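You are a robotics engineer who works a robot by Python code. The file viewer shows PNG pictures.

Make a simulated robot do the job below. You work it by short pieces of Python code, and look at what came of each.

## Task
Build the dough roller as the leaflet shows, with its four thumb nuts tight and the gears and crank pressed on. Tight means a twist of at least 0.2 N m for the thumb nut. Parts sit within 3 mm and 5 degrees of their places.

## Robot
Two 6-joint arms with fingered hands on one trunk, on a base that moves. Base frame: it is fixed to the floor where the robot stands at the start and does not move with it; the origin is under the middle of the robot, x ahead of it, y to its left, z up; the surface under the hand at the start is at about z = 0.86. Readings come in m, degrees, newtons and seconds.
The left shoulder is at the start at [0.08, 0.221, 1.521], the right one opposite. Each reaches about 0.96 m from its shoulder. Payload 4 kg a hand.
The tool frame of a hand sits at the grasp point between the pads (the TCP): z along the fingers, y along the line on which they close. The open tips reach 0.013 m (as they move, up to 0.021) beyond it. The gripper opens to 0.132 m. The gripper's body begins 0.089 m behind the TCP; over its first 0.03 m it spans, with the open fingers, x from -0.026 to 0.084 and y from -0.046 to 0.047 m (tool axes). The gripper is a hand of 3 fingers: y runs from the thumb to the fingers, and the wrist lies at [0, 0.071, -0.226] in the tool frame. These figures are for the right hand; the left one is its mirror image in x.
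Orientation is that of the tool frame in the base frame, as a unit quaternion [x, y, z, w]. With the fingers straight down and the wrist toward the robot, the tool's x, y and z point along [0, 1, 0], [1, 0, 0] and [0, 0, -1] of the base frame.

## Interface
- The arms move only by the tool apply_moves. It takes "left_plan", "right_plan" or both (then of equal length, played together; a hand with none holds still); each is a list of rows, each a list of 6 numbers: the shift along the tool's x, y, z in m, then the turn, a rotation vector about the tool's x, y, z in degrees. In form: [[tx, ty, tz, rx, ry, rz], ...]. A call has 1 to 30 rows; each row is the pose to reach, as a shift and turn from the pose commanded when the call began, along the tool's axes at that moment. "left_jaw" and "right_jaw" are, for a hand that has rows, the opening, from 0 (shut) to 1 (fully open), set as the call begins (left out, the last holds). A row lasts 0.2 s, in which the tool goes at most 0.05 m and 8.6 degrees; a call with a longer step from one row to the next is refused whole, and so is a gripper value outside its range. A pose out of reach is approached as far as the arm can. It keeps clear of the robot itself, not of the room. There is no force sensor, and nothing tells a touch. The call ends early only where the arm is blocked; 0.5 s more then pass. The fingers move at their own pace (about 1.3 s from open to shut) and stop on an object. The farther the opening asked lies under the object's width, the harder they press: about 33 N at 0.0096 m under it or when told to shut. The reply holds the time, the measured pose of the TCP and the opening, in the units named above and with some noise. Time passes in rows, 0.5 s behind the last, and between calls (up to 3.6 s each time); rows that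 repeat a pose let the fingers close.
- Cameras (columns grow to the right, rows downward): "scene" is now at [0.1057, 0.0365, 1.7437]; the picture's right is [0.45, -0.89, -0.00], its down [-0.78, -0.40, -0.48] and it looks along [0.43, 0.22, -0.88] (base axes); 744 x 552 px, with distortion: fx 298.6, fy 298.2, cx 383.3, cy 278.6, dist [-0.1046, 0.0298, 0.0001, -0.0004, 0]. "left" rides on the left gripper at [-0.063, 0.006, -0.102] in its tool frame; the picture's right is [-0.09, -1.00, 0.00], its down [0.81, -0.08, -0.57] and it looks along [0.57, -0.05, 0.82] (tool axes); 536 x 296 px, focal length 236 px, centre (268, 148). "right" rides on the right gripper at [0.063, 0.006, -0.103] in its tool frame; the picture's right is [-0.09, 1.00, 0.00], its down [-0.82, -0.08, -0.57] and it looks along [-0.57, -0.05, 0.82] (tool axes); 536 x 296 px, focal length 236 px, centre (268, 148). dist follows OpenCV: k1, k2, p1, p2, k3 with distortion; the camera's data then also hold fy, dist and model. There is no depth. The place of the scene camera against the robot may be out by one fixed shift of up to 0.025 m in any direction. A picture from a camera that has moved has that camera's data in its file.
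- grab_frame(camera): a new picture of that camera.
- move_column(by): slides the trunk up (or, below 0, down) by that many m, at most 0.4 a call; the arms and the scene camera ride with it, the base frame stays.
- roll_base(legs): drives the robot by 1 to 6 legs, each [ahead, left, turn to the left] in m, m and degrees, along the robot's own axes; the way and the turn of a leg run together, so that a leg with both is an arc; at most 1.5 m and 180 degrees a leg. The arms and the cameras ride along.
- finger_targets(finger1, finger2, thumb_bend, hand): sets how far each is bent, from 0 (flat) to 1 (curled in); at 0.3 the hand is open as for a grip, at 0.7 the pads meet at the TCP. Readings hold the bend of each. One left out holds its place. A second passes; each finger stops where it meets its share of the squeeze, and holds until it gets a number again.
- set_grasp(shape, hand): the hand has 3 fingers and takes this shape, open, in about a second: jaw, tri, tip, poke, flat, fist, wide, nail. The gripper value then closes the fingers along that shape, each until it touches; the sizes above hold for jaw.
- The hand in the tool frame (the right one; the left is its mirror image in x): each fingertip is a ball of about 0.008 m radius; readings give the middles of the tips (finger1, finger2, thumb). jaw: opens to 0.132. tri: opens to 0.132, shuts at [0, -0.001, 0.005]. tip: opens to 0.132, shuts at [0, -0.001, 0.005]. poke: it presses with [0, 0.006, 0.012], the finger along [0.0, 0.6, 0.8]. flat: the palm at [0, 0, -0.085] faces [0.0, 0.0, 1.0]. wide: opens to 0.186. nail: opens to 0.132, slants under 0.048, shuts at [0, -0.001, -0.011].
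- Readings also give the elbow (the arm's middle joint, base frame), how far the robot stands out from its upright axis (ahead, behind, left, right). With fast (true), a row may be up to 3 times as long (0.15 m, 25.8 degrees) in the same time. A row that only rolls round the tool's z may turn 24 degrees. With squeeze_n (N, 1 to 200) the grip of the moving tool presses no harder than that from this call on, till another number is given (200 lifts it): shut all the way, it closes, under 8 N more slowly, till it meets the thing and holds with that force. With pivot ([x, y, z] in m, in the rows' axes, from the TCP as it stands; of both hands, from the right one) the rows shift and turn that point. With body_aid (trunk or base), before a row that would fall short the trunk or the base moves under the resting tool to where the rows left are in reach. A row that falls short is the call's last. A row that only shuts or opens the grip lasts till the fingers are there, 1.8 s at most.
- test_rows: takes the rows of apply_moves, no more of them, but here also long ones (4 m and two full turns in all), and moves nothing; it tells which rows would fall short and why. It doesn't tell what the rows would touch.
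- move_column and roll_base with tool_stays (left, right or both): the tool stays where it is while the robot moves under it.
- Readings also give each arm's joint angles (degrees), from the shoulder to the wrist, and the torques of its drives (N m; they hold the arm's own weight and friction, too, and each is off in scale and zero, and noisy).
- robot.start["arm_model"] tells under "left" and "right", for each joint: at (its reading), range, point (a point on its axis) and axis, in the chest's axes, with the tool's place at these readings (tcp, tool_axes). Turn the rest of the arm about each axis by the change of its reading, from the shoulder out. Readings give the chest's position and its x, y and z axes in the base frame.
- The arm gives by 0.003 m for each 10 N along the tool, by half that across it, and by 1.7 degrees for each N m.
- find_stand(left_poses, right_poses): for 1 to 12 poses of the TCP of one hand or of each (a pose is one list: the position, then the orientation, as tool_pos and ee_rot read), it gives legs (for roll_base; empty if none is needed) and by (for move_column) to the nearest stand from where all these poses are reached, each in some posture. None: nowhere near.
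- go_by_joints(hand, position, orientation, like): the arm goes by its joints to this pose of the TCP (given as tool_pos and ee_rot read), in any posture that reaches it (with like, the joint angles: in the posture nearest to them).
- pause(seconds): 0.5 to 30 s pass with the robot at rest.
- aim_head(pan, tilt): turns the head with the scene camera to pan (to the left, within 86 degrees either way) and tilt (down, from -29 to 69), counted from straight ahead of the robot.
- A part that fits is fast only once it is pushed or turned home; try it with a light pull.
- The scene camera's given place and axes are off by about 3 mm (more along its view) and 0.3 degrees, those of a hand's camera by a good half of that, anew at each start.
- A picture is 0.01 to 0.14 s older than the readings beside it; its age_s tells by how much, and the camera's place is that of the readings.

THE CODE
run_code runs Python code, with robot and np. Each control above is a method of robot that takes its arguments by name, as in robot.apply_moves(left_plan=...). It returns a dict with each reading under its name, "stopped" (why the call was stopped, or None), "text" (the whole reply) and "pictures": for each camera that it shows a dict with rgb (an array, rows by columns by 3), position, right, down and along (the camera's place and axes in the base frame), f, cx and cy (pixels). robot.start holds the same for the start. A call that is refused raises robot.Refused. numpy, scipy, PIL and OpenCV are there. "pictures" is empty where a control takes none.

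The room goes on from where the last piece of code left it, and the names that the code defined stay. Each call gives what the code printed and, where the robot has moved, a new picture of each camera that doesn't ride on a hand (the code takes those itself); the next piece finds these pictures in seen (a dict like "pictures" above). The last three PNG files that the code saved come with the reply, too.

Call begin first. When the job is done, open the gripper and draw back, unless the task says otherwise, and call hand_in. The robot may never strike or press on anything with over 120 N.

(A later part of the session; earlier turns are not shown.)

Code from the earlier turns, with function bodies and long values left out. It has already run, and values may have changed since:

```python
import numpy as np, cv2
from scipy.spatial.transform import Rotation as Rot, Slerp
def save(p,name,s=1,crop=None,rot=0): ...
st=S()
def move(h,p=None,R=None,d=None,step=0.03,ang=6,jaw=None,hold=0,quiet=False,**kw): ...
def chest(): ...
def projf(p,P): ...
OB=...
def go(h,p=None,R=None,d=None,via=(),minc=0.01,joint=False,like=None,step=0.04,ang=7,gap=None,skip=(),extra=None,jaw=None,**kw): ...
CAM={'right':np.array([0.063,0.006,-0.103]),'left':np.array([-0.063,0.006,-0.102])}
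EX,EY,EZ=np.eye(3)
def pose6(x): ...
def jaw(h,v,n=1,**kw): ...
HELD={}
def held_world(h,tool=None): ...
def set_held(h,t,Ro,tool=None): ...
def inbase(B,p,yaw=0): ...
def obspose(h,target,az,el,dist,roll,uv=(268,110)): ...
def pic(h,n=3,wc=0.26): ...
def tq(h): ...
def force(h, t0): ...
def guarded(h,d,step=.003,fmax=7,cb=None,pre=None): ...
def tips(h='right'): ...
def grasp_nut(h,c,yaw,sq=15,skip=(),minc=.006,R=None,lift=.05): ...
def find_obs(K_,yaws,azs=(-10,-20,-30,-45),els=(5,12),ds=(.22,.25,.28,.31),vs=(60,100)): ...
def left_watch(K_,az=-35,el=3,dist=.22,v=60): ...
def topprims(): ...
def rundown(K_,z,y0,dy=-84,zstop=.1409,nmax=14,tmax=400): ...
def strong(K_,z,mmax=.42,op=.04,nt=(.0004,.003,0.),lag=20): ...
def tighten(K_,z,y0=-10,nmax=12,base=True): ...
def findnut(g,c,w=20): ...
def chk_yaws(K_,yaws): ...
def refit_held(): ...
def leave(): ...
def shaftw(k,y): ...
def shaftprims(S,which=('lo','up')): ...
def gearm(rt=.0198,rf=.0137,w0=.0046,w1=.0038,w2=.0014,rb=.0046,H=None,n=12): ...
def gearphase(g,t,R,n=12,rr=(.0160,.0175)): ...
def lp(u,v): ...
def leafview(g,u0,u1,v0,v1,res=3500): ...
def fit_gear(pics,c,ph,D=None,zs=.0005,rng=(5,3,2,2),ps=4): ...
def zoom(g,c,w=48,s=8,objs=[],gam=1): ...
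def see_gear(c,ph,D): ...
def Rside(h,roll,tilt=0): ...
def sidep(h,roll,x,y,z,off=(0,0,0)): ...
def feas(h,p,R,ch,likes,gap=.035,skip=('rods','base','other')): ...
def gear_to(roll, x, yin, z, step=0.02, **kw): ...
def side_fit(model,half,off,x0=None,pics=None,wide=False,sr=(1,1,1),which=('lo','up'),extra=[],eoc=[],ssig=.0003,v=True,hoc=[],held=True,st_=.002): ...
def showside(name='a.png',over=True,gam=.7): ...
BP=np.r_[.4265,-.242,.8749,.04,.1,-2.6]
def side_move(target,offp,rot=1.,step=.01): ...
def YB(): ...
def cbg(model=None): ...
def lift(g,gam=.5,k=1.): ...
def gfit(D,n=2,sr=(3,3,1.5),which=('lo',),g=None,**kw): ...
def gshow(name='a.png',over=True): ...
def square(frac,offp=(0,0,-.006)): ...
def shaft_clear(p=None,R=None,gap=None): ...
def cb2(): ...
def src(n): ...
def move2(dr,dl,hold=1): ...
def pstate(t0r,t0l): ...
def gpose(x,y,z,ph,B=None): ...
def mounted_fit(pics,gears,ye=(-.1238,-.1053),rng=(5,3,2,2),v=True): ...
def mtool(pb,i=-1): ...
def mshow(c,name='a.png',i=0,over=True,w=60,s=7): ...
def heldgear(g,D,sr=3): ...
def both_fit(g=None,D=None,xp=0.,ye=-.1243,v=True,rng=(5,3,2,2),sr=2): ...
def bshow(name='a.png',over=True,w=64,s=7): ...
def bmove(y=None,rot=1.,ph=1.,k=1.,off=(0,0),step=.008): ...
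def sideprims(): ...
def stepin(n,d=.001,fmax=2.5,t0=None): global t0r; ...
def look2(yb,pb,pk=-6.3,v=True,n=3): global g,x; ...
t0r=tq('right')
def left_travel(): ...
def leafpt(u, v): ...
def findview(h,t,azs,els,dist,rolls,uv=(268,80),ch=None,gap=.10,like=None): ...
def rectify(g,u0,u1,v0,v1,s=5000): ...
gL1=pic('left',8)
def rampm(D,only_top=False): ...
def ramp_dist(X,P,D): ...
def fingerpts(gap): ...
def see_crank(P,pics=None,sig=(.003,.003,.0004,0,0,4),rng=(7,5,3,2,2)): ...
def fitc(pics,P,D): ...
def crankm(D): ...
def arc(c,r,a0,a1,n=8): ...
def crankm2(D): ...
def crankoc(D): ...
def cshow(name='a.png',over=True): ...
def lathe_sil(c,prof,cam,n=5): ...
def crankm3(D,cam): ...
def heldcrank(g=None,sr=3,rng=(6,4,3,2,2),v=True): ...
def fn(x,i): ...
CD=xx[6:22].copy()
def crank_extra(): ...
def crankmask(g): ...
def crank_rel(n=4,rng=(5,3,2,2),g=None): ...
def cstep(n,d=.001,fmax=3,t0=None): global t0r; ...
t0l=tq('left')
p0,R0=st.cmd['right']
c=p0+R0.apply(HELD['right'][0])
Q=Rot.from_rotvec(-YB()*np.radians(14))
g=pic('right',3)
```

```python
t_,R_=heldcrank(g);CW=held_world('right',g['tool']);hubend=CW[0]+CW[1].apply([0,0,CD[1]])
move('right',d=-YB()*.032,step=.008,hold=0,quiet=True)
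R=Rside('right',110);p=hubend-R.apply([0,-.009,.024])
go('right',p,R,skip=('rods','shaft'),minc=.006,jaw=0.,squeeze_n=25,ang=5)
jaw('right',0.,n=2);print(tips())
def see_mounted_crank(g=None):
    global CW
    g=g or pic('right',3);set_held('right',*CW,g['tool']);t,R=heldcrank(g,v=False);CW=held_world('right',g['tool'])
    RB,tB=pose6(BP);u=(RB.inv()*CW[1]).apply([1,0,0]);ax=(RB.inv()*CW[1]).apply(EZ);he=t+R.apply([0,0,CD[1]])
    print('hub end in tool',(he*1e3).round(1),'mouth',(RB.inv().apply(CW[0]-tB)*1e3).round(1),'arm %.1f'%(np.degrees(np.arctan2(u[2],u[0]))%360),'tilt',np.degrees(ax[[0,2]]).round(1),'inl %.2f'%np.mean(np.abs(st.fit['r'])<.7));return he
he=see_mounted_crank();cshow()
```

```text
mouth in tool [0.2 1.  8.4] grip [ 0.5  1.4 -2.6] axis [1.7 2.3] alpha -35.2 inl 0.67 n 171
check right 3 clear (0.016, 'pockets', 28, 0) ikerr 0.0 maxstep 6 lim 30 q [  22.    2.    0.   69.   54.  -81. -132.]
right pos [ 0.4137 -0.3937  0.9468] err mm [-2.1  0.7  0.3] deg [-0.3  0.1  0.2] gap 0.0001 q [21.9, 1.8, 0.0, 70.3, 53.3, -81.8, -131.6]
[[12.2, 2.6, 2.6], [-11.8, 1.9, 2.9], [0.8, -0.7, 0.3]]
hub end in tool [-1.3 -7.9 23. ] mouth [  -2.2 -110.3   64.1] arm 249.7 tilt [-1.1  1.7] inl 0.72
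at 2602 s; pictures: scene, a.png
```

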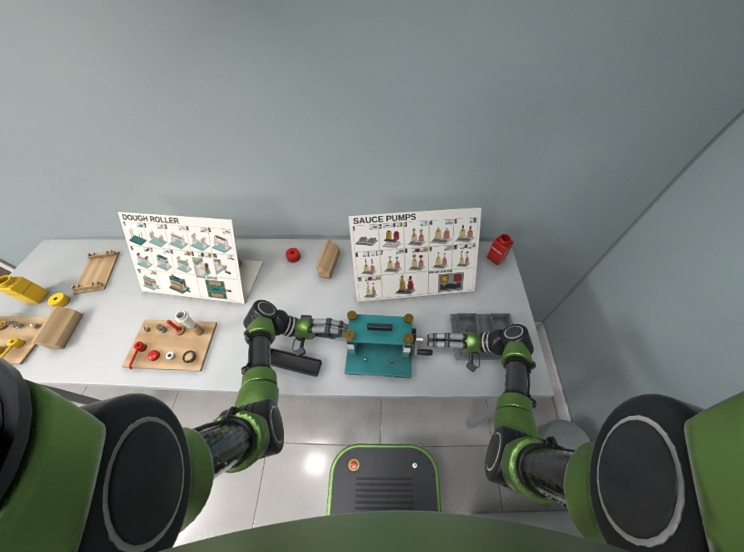

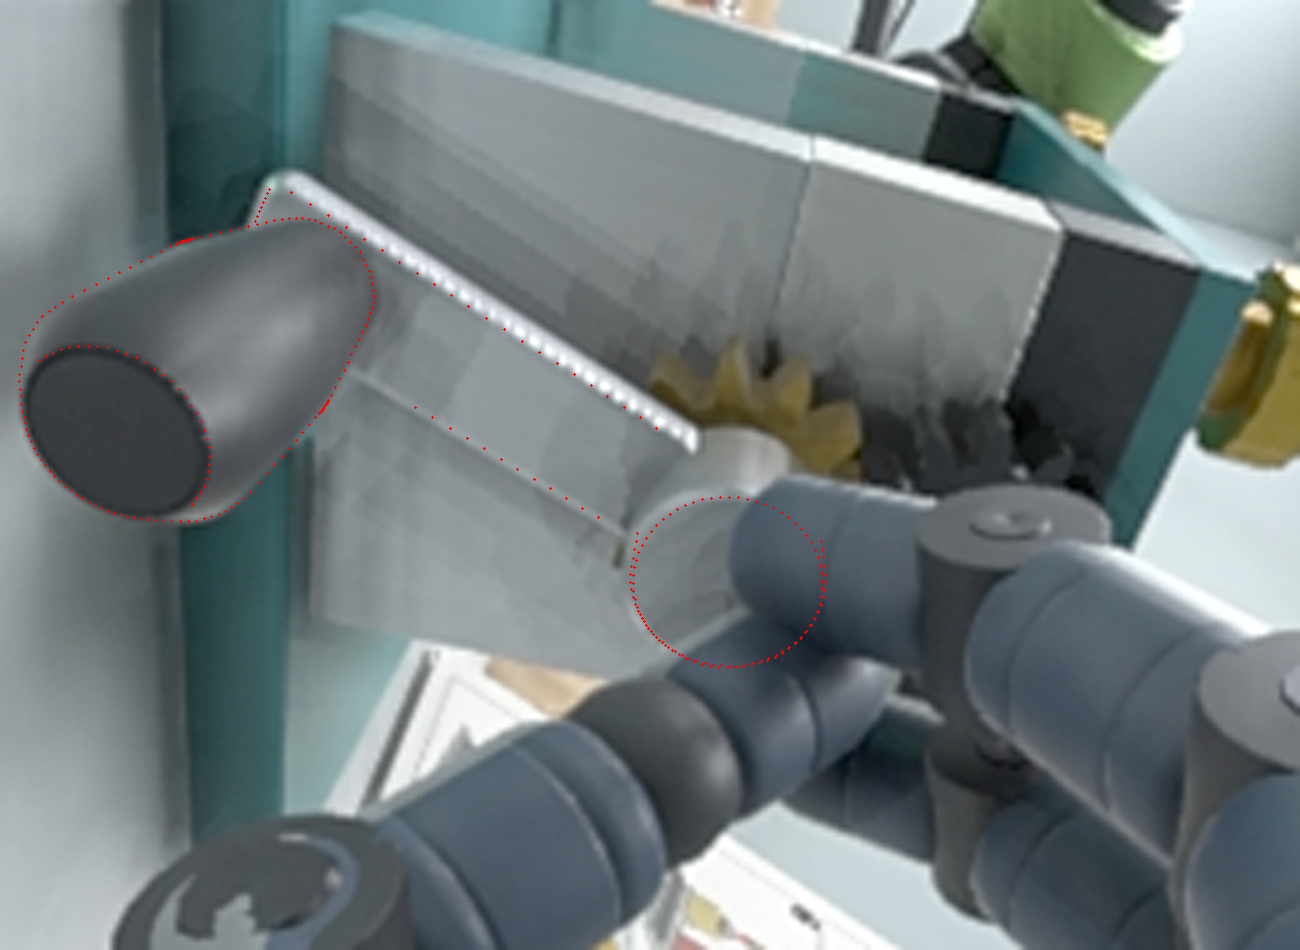

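```python
jaw('right',.03,n=4,squeeze_n=25);print(tips())
he=see_mounted_crank();R=st.cmd['right'][1];T=np.array(st.r['right_fingertips']);f2=T[:2].mean(0)
move('right',d=R.apply(he-[0,f2[1]-.0005,.020]),step=.006,hold=1,quiet=True)
he=see_mounted_crank()
move('right',d=R.apply(he-[0,f2[1]-.0005,.018])*.8,step=.006,hold=1,quiet=True)
move2(YB()*.001,YB()*0);t0r=tq('right')
for i in range(8):
    o=pstate(t0r,t0l)
    if -o[0][0][1]>3:break
    move2(YB()*.0015,YB()*0)
he=see_mounted_crank();cshow();g_a=st.g;print(tips())
```

```text
[[12.2, 9.5, 5.1], [-12.5, 10.7, 5.8], [0.0, -11.3, 4.9]]
hub end in tool [-1.4 -7.8 22.8] mouth [  -2.2 -110.5   64.3] arm 249.7 tilt [-1.1  1.6] inl 0.74
hub end in tool [ 0.7  8.4 19.6] mouth [  -2.6 -111.1   62.2] arm 248.0 tilt [1.9 1.1] inl 0.69
R F [0. 0. 0.] y -134.7 [5.1 5.8 4.9] | L F [-0.6  8.4 -0.3] y 89.2 | span 223.9 gaps 0.0027 0.0046
R F [-0.4 -0.5  0.2] y -132.6 [5.1 5.8 4.9] | L F [-0.3  7.9  0.4] y 89.0 | span 221.6 gaps 0.0027 0.0059
R F [-0.5 -1.3  0.4] y -129.5 [5.1 5.8 4.9] | L F [-0.7  8.6  0.9] y 89.0 | span 218.5 gaps 0.0027 0.0059
R F [-0.3  0.3  0.2] y -129.5 [5.1 5.8 4.9] | L F [-0.4  7.8 -0.3] y 89.3 | span 218.8 gaps 0.0027 0.0044
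R F [ 0.2 -1.7  0.8] y -129.9 [5.1 5.5 4.9] | L F [-0.3  8.6 -0. ] y 89.3 | span 219.2 gaps 0.003 0.0043
R F [-0.5 -5.   1.5] y -129.5 [5.2 5.5 4.9] | L F [-0.3  9.5 -0.5] y 89.1 | span 218.6 gaps 0.0035 0.0054
hub end in tool [ 0.1  9.5 13.2] mouth [  -1.5 -109.8   63.1] arm 250.3 tilt [-1.2  1.2] inl 0.70
[[12.2, 8.5, 5.2], [-12.0, 9.5, 5.5], [0.0, -11.3, 4.9]]
at 2610 s; pictures: scene, a.png
```

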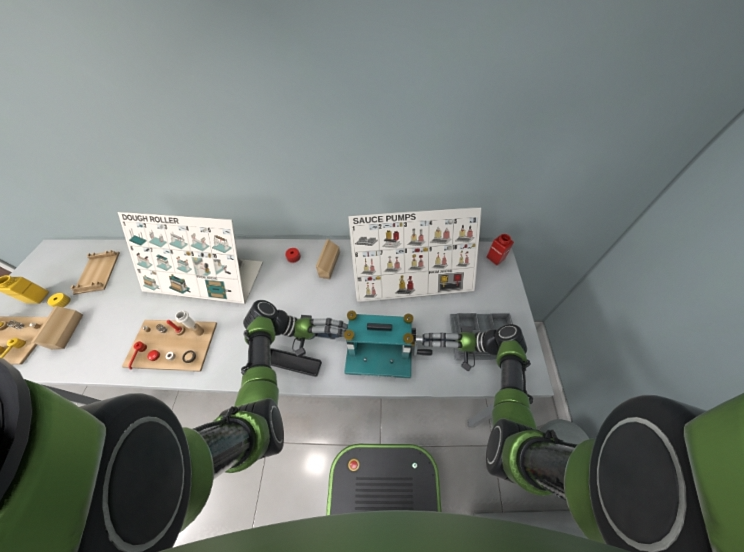

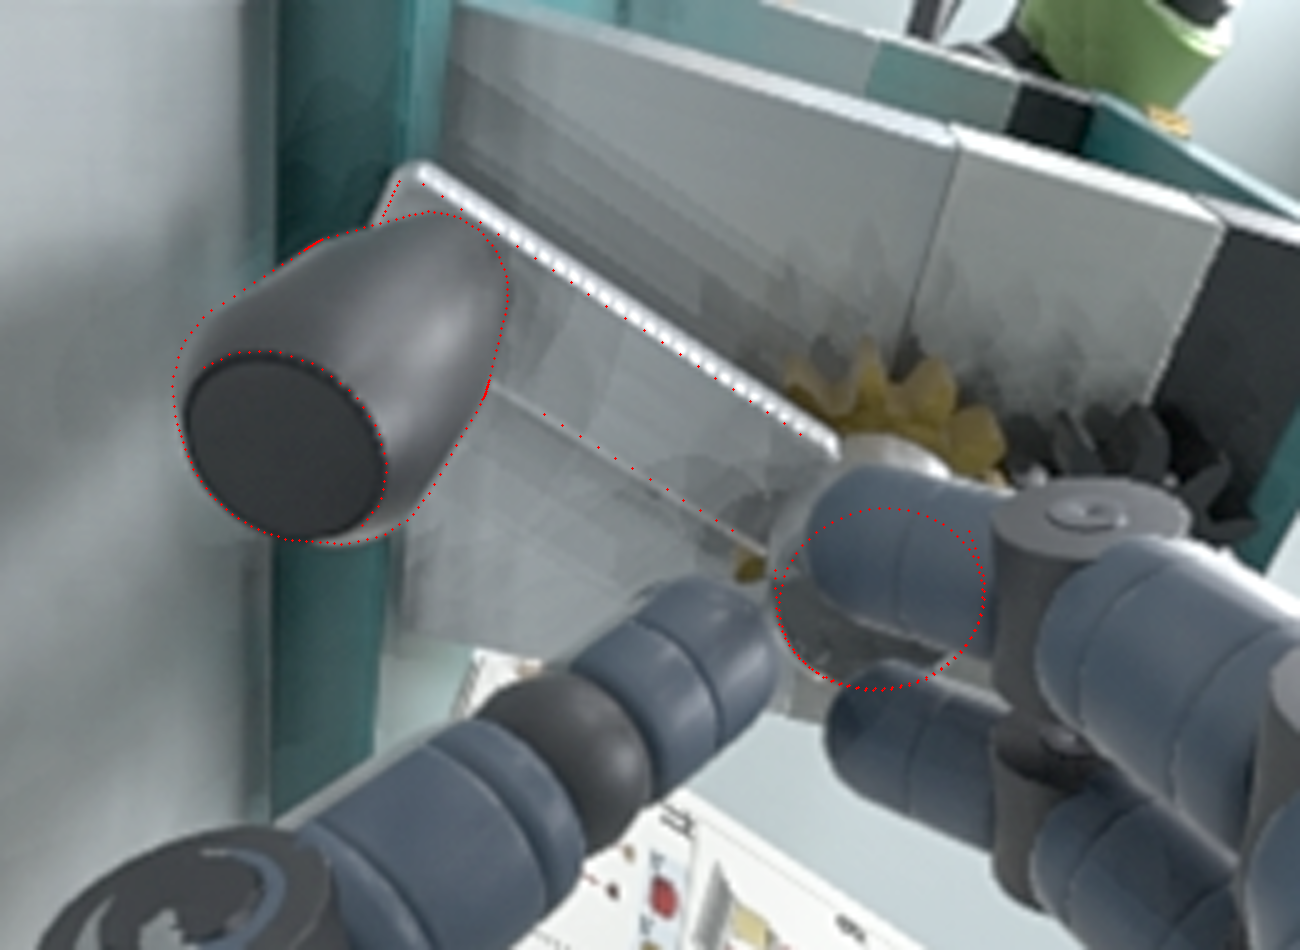

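```python
for i in range(10):
    move2(YB()*.0015,-YB()*.001)
    o=pstate(t0r,t0l)
    if -o[0][0][1]>30 or o[1][0][1]>34 or abs(o[0][0][0])>9 or abs(o[0][0][2])>9:break
he=see_mounted_crank();print(tips())
save(np.hstack([lift(q_,.7)['rgb'][30:170,190:340] for q_ in (g_a,st.g)]),'a.png',6)
```

```text
R F [-1.4 -9.6  2.7] y -129.4 [4.7 5.5 4.9] | L F [ 1.1 12.2 -1.1] y 89.0 | span 218.5 gaps 0.0035 0.0054
R F [ -1.5 -11.9   3.2] y -126.9 [5.  5.2 4.9] | L F [ 1.  14.8 -1.5] y 88.9 | span 215.9 gaps 0.004 0.0055
R F [ -2.2 -15.1   3.6] y -127.5 [3.9 3.7 4.9] | L F [ 1.6 13.7 -1.9] y 88.9 | span 216.4 gaps 0.004 0.0063
R F [ -1.9 -17.5   4.9] y -127.3 [3.9 3.7 4.9] | L F [ 1.  17.8 -0.2] y 88.8 | span 216.0 gaps 0.0045 0.0063
R F [ -3.5 -21.    5.2] y -128.1 [4.2 4.  4.9] | L F [ 0.5 21.9 -2.4] y 89.1 | span 217.1 gaps 0.0046 0.0048
R F [ -3.7 -26.3   6.7] y -128.3 [3.4 2.5 4.9] | L F [-0.2 26.6 -2.8] y 89.1 | span 217.3 gaps 0.0054 0.0048
R F [ -3.2 -26.1   6.1] y -127.3 [3.8 2.5 4.9] | L F [-1.6 29.5 -2.5] y 89.1 | span 216.4 gaps 0.0055 0.0048
R F [ -3.  -28.3   7.5] y -127.3 [1.7 3.1 4.9] | L F [-1.9 32.7 -0.7] y 89.0 | span 216.2 gaps 0.0056 0.0049
R F [ -3.2 -31.4   7.8] y -127.9 [1.7 2.3 4.9] | L F [-1.9 32.2 -1.4] y 88.6 | span 216.5 gaps 0.0057 0.008
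hub end in tool [0.5 8.3 8.9] mouth [  -1.8 -108.    63.6] arm 250.3 tilt [-1.3  0.9] inl 0.79
[[12.0, 6.6, 1.7], [-11.7, 6.1, 2.3], [0.0, -11.3, 4.9]]
at 2615 s; pictures: scene, a.png
```

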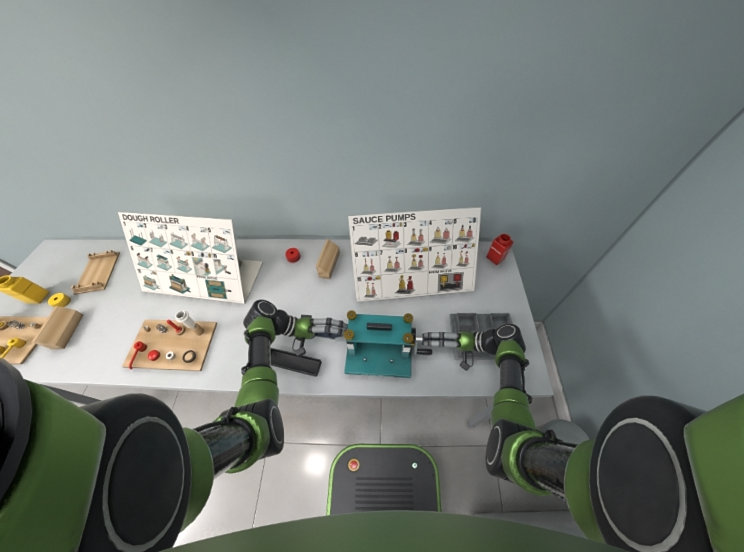

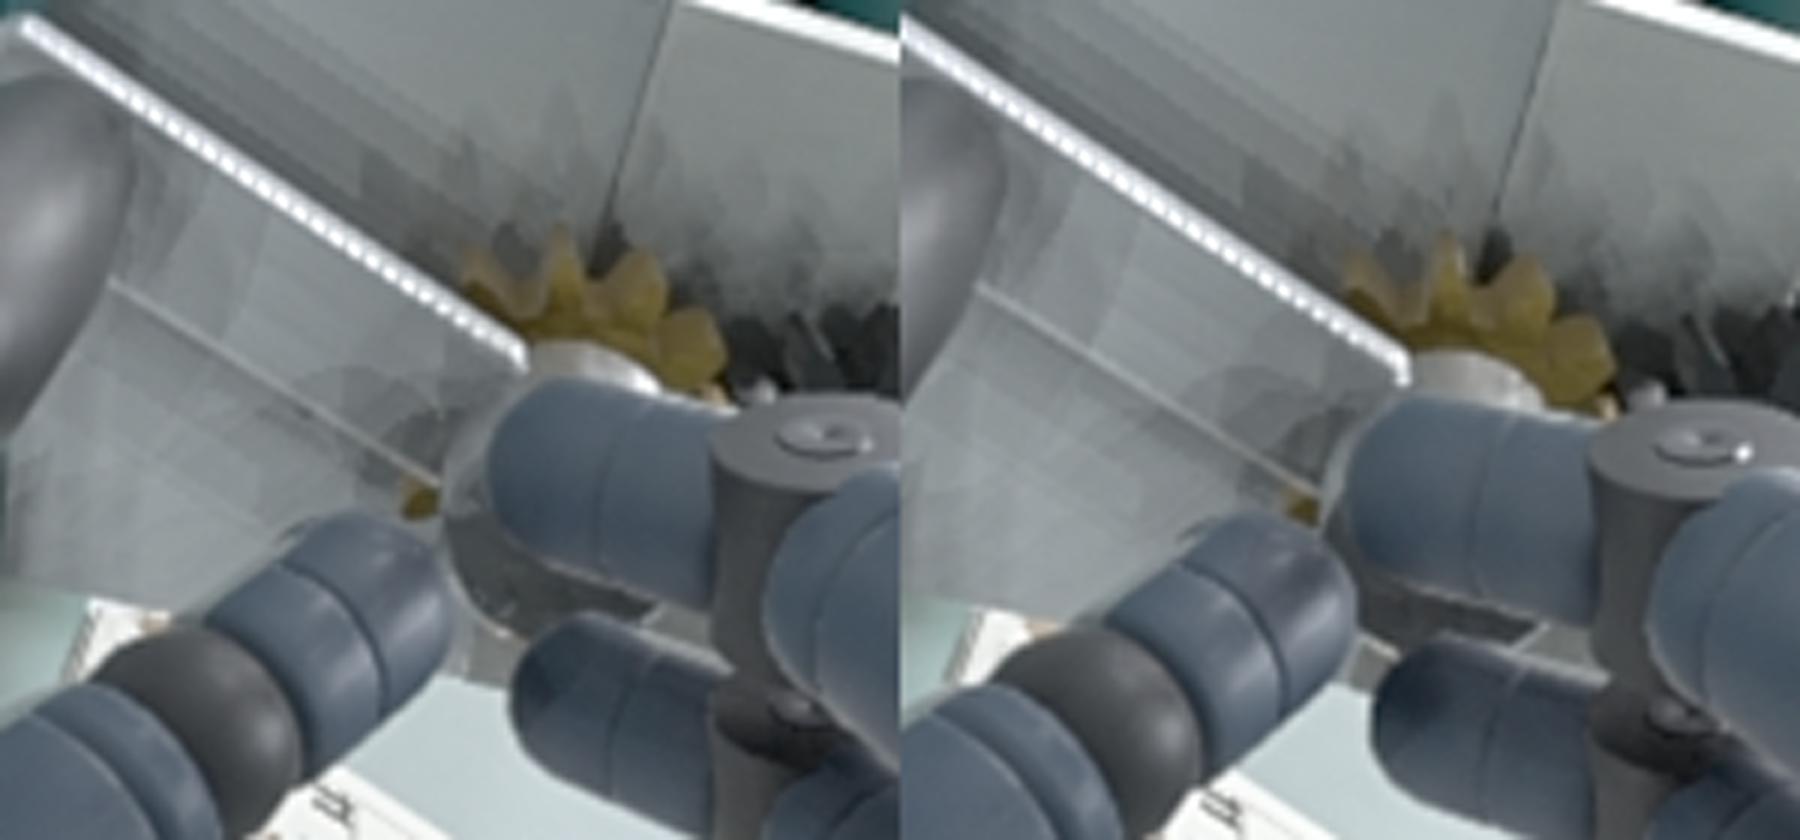

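```python
for i in range(5):
    move2(-YB()*.003,YB()*.002,hold=0);o=pstate(t0r,t0l)
move2(-YB()*.012,YB()*.01)
jaw('right',.26,n=3);he=see_mounted_crank()
hubend=CW[0]+CW[1].apply([0,0,CD[1]]);R=Rside('right',106)
move('right',hubend-R.apply([0,.0015,.018]),R,step=.006,hold=1,quiet=True);he=see_mounted_crank()
move('right',d=R.apply(he-[0,.0015,.004]),step=.006,hold=1,quiet=True);he=see_mounted_crank()
move('right',d=R.apply(he-[0,.0015,-.004]),step=.004,hold=1,quiet=True);he=see_mounted_crank();cshow()
```

```text
R F [ -1.1 -23.5   3. ] y -127.5 [3.2 3.4 4.9] | L F [-0.3 19.1  1.5] y 88.0 | span 215.5 gaps 0.0037 0.0064
R F [  1.7 -19.4  -1.7] y -129.3 [4.7 4.6 4.9] | L F [ 0.2 14.9  0.5] y 87.8 | span 217.1 gaps 0.0027 0.006
R F [  3.2 -15.6  -3.9] y -129.3 [6.1 6.2 4.9] | L F [ 0.4 11.2 -1.7] y 88.5 | span 217.8 gaps 0.0018 0.0051
R F [ 3.  -9.8 -4.2] y -130.2 [6.4 6.2 4.9] | L F [ 1.6  7.4 -0.1] y 88.5 | span 218.7 gaps 0.0046 0.0058
R F [ 0.7 -5.3 -0.8] y -130.2 [7.  7.3 4.9] | L F [1.2 2.  0.4] y 88.0 | span 218.2 gaps 0.0038 0.0061
hub end in tool [-0.7 10.3 24. ] mouth [  -1.1 -110.7   63.3] arm 250.6 tilt [-1.   0.7] inl 0.75
hub end in tool [-0.5  2.1 18.2] mouth [  -2.  -110.6   62.8] arm 250.6 tilt [-1.2  1.4] inl 0.73
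hub end in tool [-0.1  1.2  4.1] mouth [  -1.1 -110.1   64. ] arm 250.4 tilt [-1.3  1.5] inl 0.77
hub end in tool [ 0.3  1.9 -3.3] mouth [  -1.3 -109.    63.3] arm 250.3 tilt [-1.4  1.5] inl 0.81
at 2625 s; pictures: scene, a.png
```

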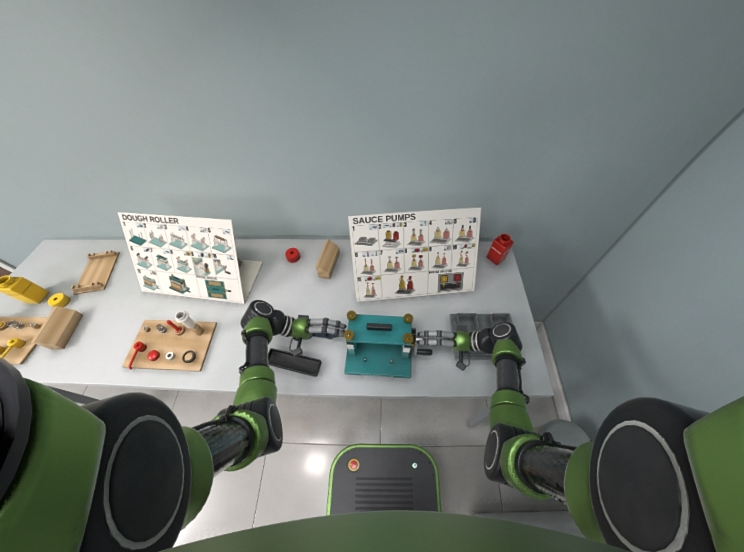

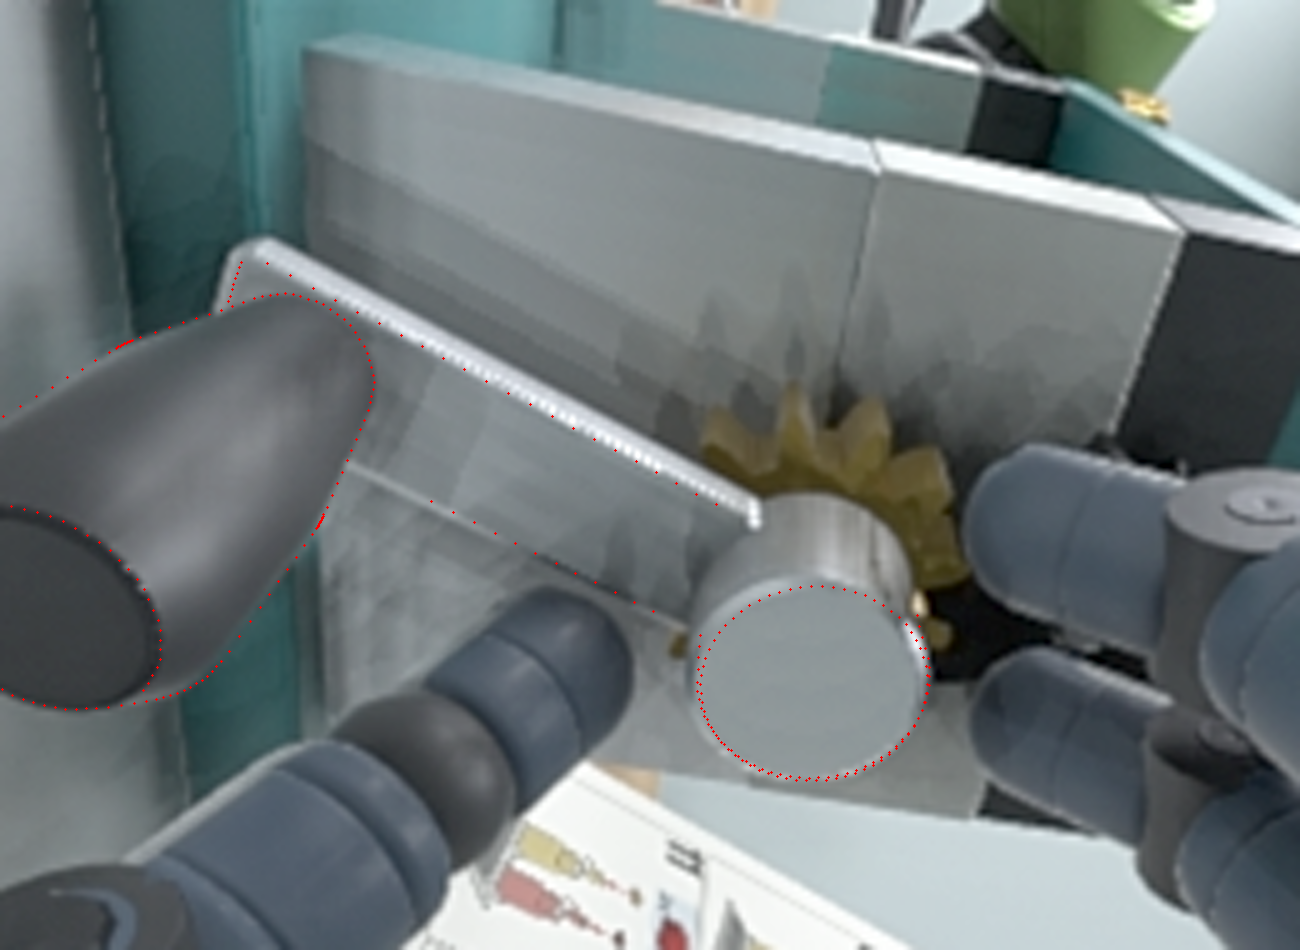

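```python
jaw('right',.07,n=3,squeeze_n=14);print(tips())
he=see_mounted_crank();ims=[st.g]
move('right',d=-YB()*.0005,hold=1,quiet=True);t0r=tq('right')
for i in range(6):
    move('right',d=-YB()*.001,hold=1,quiet=True);F=pose6(BP)[0].inv().apply(force('right',t0r));print(F.round(1),end=' ')
    he=see_mounted_crank();ims.append(st.g)
    if F[1]>6:break
save(np.hstack([lift(q_,.7)['rgb'][50:170,215:325] for q_ in (ims[0],ims[len(ims)//2],ims[-1])]),'a.png',6)
```

```text
[[12.0, 16.3, 5.5], [-11.9, 13.2, 4.9], [0.0, -15.5, 4.0]]
hub end in tool [ 1.1  3.  -3.6] mouth [  -1.7 -110.    63.8] arm 248.0 tilt [-1.6  1.4] inl 0.83
[ 1.1  2.9 -0.4] hub end in tool [ 1.1  3.1 -3.7] mouth [  -1.8 -110.5   63.9] arm 247.8 tilt [-1.7  1.3] inl 0.78
[ 1.3  4.3 -0.5] hub end in tool [ 1.   2.9 -3.5] mouth [  -2.  -111.2   64.3] arm 247.5 tilt [-1.6  1.4] inl 0.75
[ 0.8  5.6 -0.8] hub end in tool [ 1.1  2.9 -3.4] mouth [  -2.1 -111.7   64.3] arm 247.7 tilt [-1.6  1.5] inl 0.79
[ 1.6  7.3 -0.8] hub end in tool [ 1.1  2.9 -3.2] mouth [  -1.5 -111.4   63.8] arm 247.8 tilt [-1.6  1.4] inl 0.82
at 2629 s; pictures: scene, a.png
```

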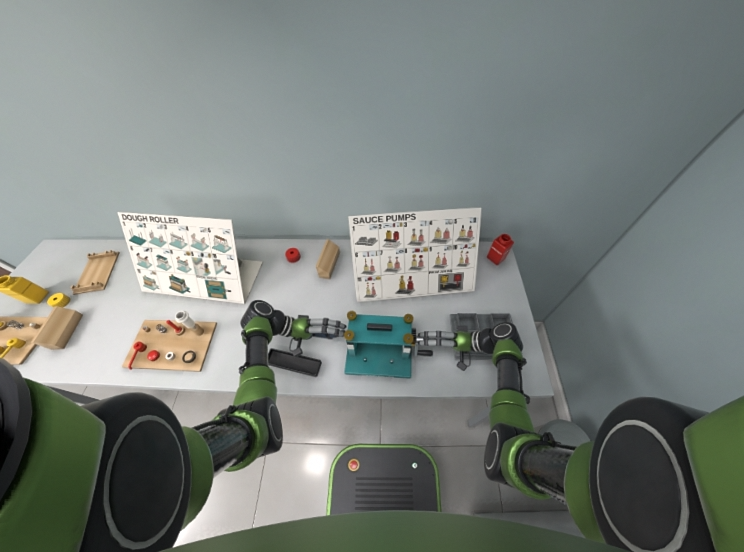

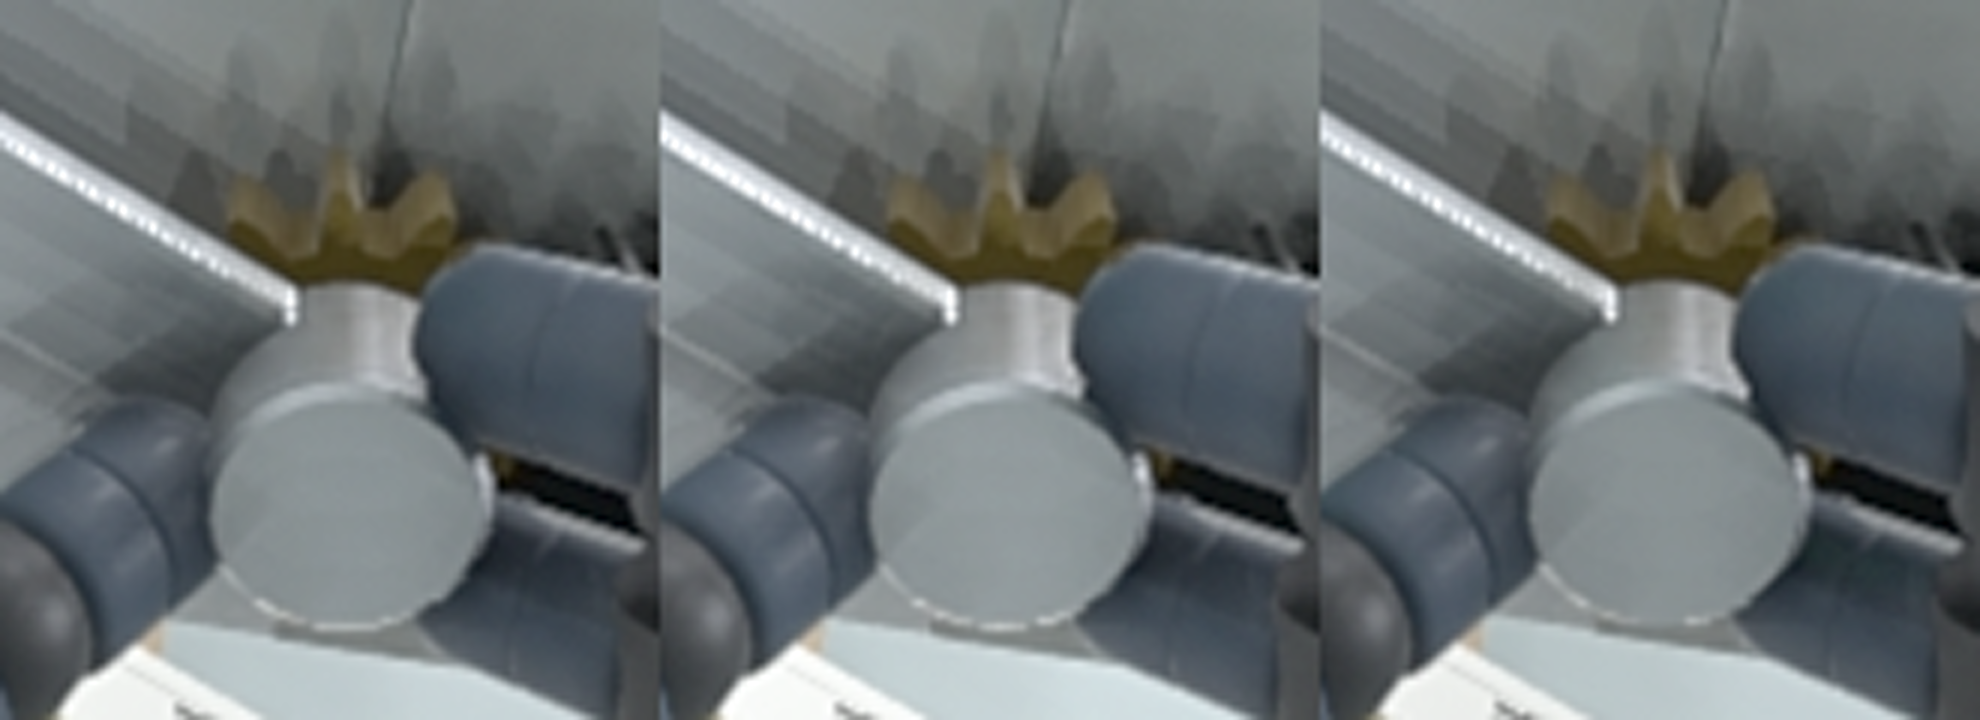

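```python
move('right',d=YB()*.0045,step=.002,hold=1,quiet=True);he=see_mounted_crank()
p0,R0=st.cmd['right'];c=p0+R0.apply(he);Q=Rot.from_rotvec(-YB()*np.radians(22.5))
f=feas('right',c+Q.apply(p0-c),Q*R0,chest(),[st.r['right_joint angles']],gap=.035,skip=('rods','shaft','other'));print(f)
assert f[2][0]>.005
move('right',c+Q.apply(p0-c),Q*R0,ang=3,hold=1)
CW=(CW[0],Q*CW[1]);he=see_mounted_crank()
t0r=tq('right');print(guarded('right',YB()*.003,step=.001,fmax=4,pre=t0r))
he=see_mounted_crank()
jaw('right',.26,n=3);he=see_mounted_crank()
move('right',d=-YB()*.03+[0,0,.004],step=.008,hold=1,quiet=True);he=see_mounted_crank();save(st.g,'a.png',3)
```

```text
hub end in tool [ 1.2  3.1 -3.9] mouth [  -0.8 -110.4   63.9] arm 247.7 tilt [-1.7  1.4] inl 0.81
(22, [18, 0, 0, 68, 65, -69, -149], (0.013, 'pockets', 28))
right pos [ 0.4228 -0.3669  0.9372] err mm [ 0.3  0.1 -1.1] deg [-0.2  0.1  0.1] gap 0.0151 q [18.3, -0.2, 0.0, 69.0, 64.3, -69.5, -149.2]
hub end in tool [ 0.5  1.7 -2.6] mouth [  -1.1 -109.1   63.8] arm 268.2 tilt [-0.1  0.1] inl 0.76
    1.0 mm  F [ 1.7 -3.2 -2. ] lag 0.4 gap 0.0152 
    2.0 mm  F [ 0.4 -5.8 -0.7] lag 1.0 gap 0.0153 
(np.float64(0.0019999999999999996), True)
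hub end in tool [ 0.7  1.5 -3.4] mouth [  -0.9 -108.8   64. ] arm 268.3 tilt [-0.3  0.1] inl 0.66
hub end in tool [ 0.5  1.3 -4.9] mouth [  -1.2 -109.4   64.3] arm 268.2 tilt [-0.3 -0.1] inl 0.63
hub end in tool [ 3.3 -1.4 23.9] mouth [  -1.3 -110.1   63.8] arm 268.5 tilt [-0.8  0.5] inl 0.76
at 2637 s; pictures: scene, a.png
```

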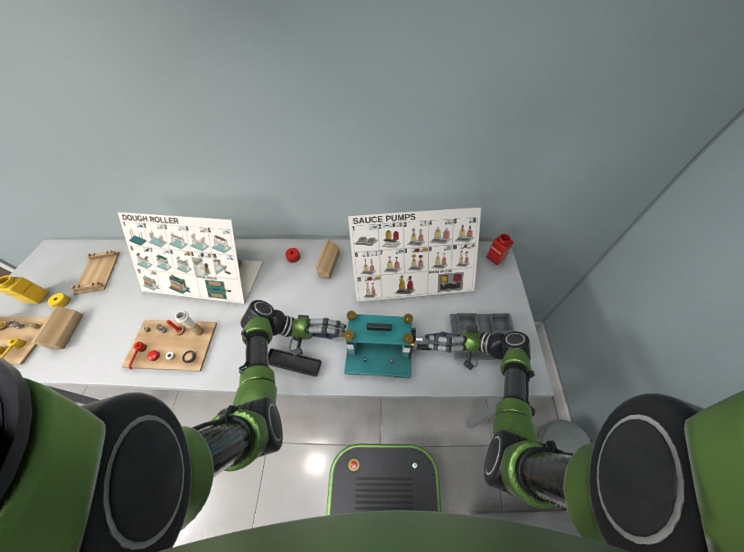

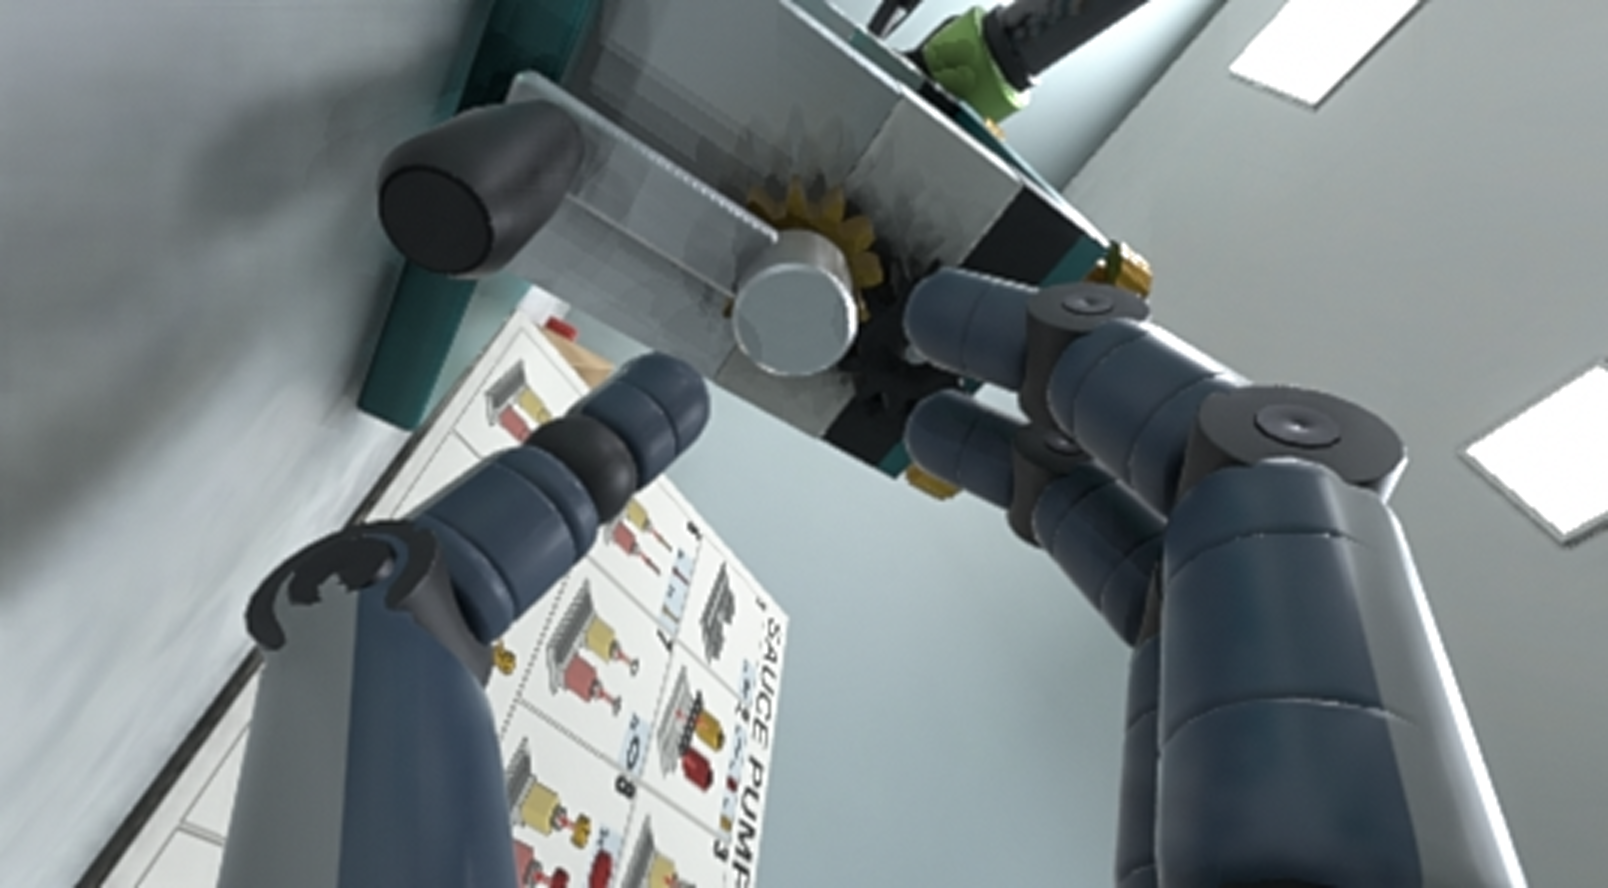

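```python
RB,tB=pose6(BP)
OB['shaft']=(inbase(BP,[0,-.097,.080])[0],np.array([.02,.009,.038]),RB)
OB['crank']=(inbase(BP,[0,-.119,.037])[0],np.array([.013,.011,.038]),RB)
OB['crank2']=(inbase(BP,[0,-.138,.007])[0],np.array([.01,.029,.01]),RB)
t=inbase(BP,[0,-.107,.07])[0]
for dist,uv in((.13,(268,35)),(.15,(268,35)),(.17,(268,50))):
    print(dist);o=findview('right',t,(-2,),(5,15,25,35),dist,(-110,-90,-70),uv=uv,gap=.02,like=[20,-5,0,90,40,-70,-80])
```

```text
0.13
(0.01, -2, 35, -110, (26, [0, -13, 0, 109, 8, -89, -40], (0.01, 'crank', 0)))
(0.006, -2, 35, -90, (35, [7, -17, 0, 105, 24, -80, -37], (0.006, 'crank', 0)))
0.15
(0.024, -2, 35, -110, (24, [1, -15, 0, 113, 8, -91, -41], (0.024, 'crank', 0)))
0.17
at 2637 s; pictures: none, as the robot has not moved
```

```python
go('right',d=[0,-.02,.07],jaw=.1,gap=.035,minc=.005)
p,R=obspose('right',t,-2,35,.15,-110,uv=(268,35))
print(p)
go('right',p,R,via=[(p+[0,-.04,.03],R)],gap=.02,minc=.012);move('right',hold=1,quiet=True)
gV=pic('right',8);save(gV,'a.png',3)
```

```text
check right 2 clear (0.021, 'crank', 18, 0) ikerr 0.0 maxstep 8 lim 27 q [  25.   -2.    0.   84.   60.  -82. -140.]
right pos [ 0.4222 -0.4156  1.0126] err mm [ 0.8 -0.6  0.3] deg [-0.2  0.2 -0. ] gap 0.0162 q [25.8, -2.2, 0.0, 84.7, 60.2, -82.1, -140.2]
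[ 0.4203 -0.4021  0.9693]
check right 14 clear (0.024, 'crank', 0, 13) ikerr 0.0 maxstep 8 lim 18 q [  1. -15.   0. 113.   8. -91. -41.]
right pos [ 0.4204 -0.4018  0.968 ] err mm [ 0.1  0.3 -1.3] deg [-0.2  0.3  0.1] gap 0.0136 q [1.4, -15.4, 0.0, 113.5, 8.2, -91.0, -41.0]
at 2642 s; pictures: scene, a.png
```

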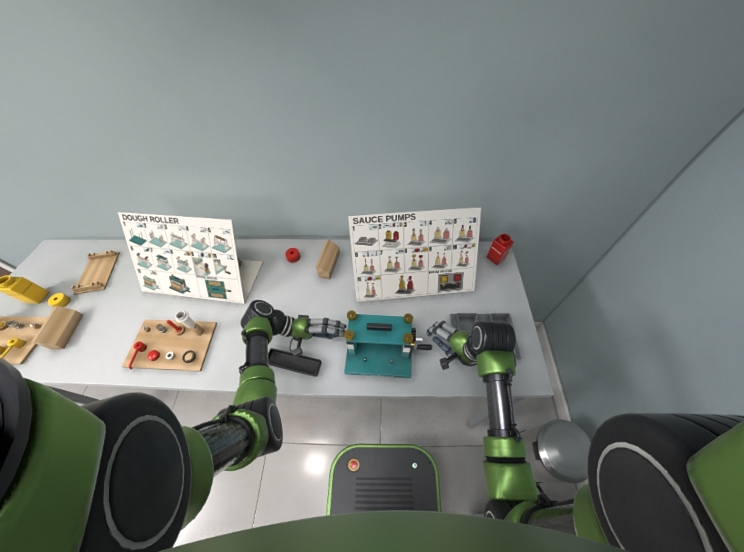

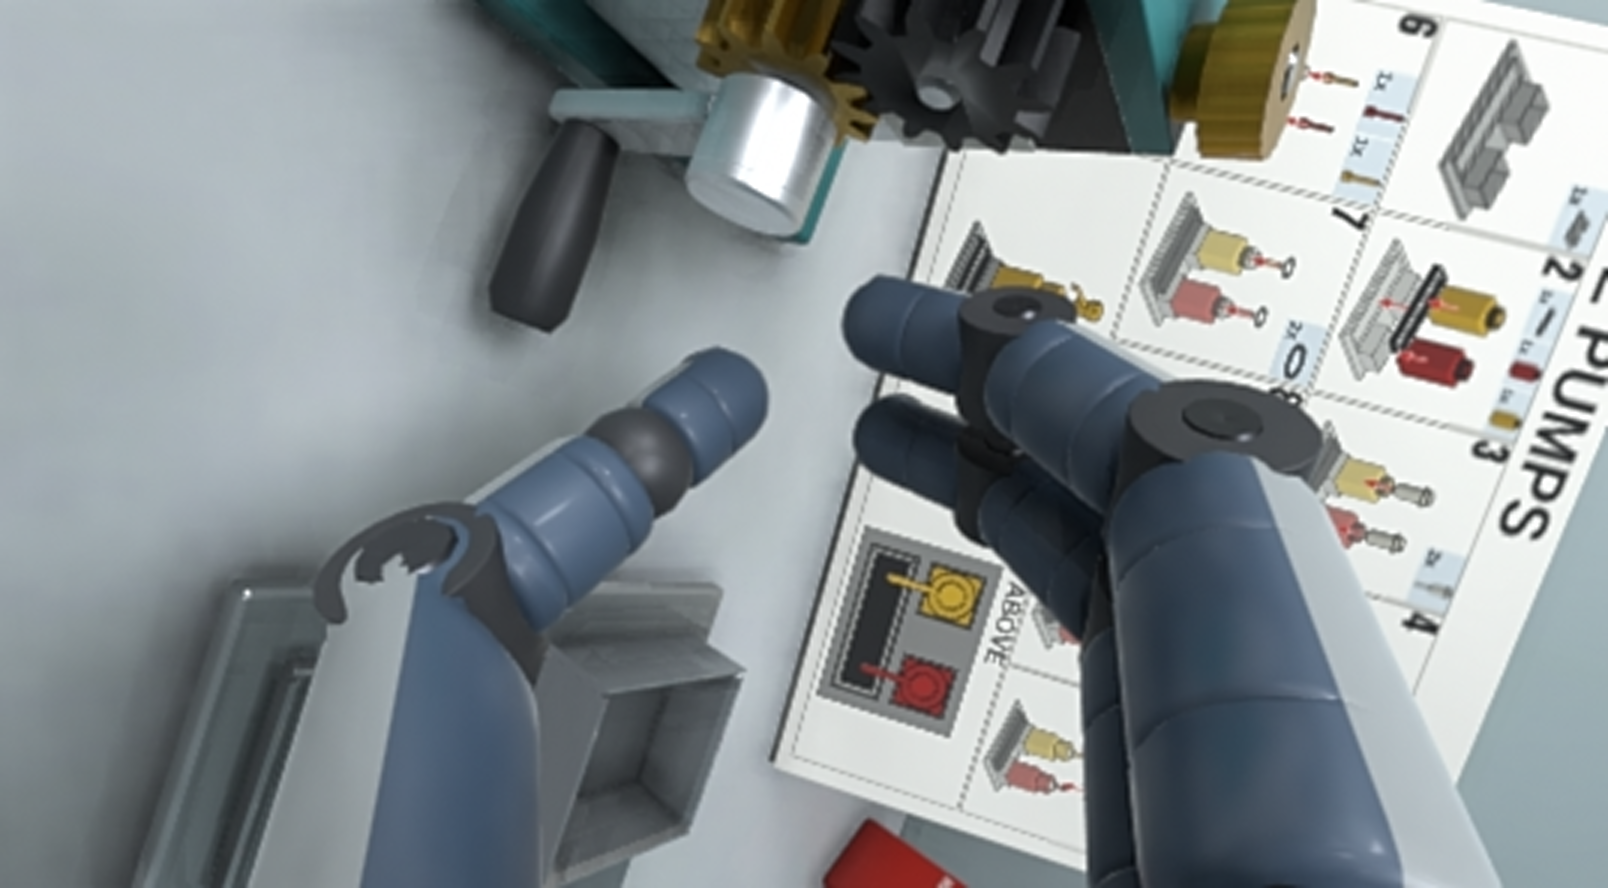

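```python
out=[]
for az in(-30,-25,-20):
  for el in(25,35,45,55):
    for ro in(-130,-110,-90):
      for dist in(.14,.16):
        p,R=obspose('right',t,az,el,dist,ro,uv=(268,50));cam=RB.inv().apply(p+R.apply(CAM['right'])-tB)
        if abs(cam[1]+.106)>.012:continue
        f=feas('right',p,R,chest(),[st.r['right_joint angles']],gap=.015,skip=())
        if f and f[0]>4 and f[1][1]>-19:out.append((f[2][0],az,el,ro,dist,cam.round(3).tolist(),f))
out.sort(key=lambda a:-a[0])
for o in out[:6]:print(o)
```

```text
(0.02, -30, 45, -110, 0.16, [-0.106, -0.116, 0.189], (17, [-10, -18, 0, 119, 9, -97, 0], (0.02, 'shaft', 0)))
(0.012, -30, 45, -110, 0.14, [-0.093, -0.115, 0.174], (19, [-9, -17, 0, 115, 9, -95, -1], (0.012, 'crank', 18)))
(0.011, -25, 35, -130, 0.16, [-0.109, -0.112, 0.187], (10, [-18, -14, 0, 119, -10, -104, -14], (0.011, 'shaft', 0)))
(0.009, -30, 35, -130, 0.16, [-0.109, -0.103, 0.187], (9, [-20, -14, 0, 119, -10, -105, -7], (0.009, 'shaft', 0)))
(0.007, -30, 35, -130, 0.14, [-0.096, -0.103, 0.172], (12, [-19, -13, 0, 115, -9, -103, -8], (0.007, 'shaft', 1)))
(0.007, -25, 35, -130, 0.14, [-0.095, -0.112, 0.172], (13, [-17, -12, 0, 115, -9, -102, -15], (0.007, 'shaft', 1)))
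at 2642 s; pictures: none, as the robot has not moved
```

```python
p,R=obspose('right',t,-30,45,.16,-110,uv=(268,50))
go('right',p,R,via=[(p+[0,-.015,.01],st.cmd['right'][1])],gap=.015,minc=.012);move('right',hold=1,quiet=True)
gV2=pic('right',8)
def ortho(g,o,eu,ev,u0,u1,v0,v1,s=9000):
    U,V=np.meshgrid(np.arange(u0,u1,1/s),np.arange(v0,v1,1/s));W=o+np.outer(U.ravel(),eu)+np.outer(V.ravel(),ev)
    uv=projf(g,W).astype(np.float32).reshape(*U.shape,2);return cv2.remap(g['rgb'],uv[...,0],uv[...,1],cv2.INTER_CUBIC)
im=ortho(lift(gV2,.7),tB,-RB.apply(EY),-RB.apply(EZ),.07,.18,-.13,.01)
for k in range(70,181,5):cv2.line(im,((k-70)*9,0),((k-70)*9,25 if k%10 else 45),(255,0,0),1)
save(im,'a.png');save(gV2,'b.png',3)
save(rectify(gL1,.115,.175,.085,.125,24000),'c.png')
```

```text
check right 6 clear (0.02, 'shaft', 0, 5) ikerr 0.0 maxstep 8 lim 18 q [-10. -18.   0. 119.   9. -97.  -0.]
right pos [ 0.391  -0.3875  0.9761] err mm [-1.4  1.6 -0.9] deg [-0.2  0.3 -0. ] gap 0.0136 q [-9.8, -19.1, 0.0, 119.8, 8.4, -97.5, -0.3]
at 2644 s; pictures: scene, a.png, b.png, c.png
```

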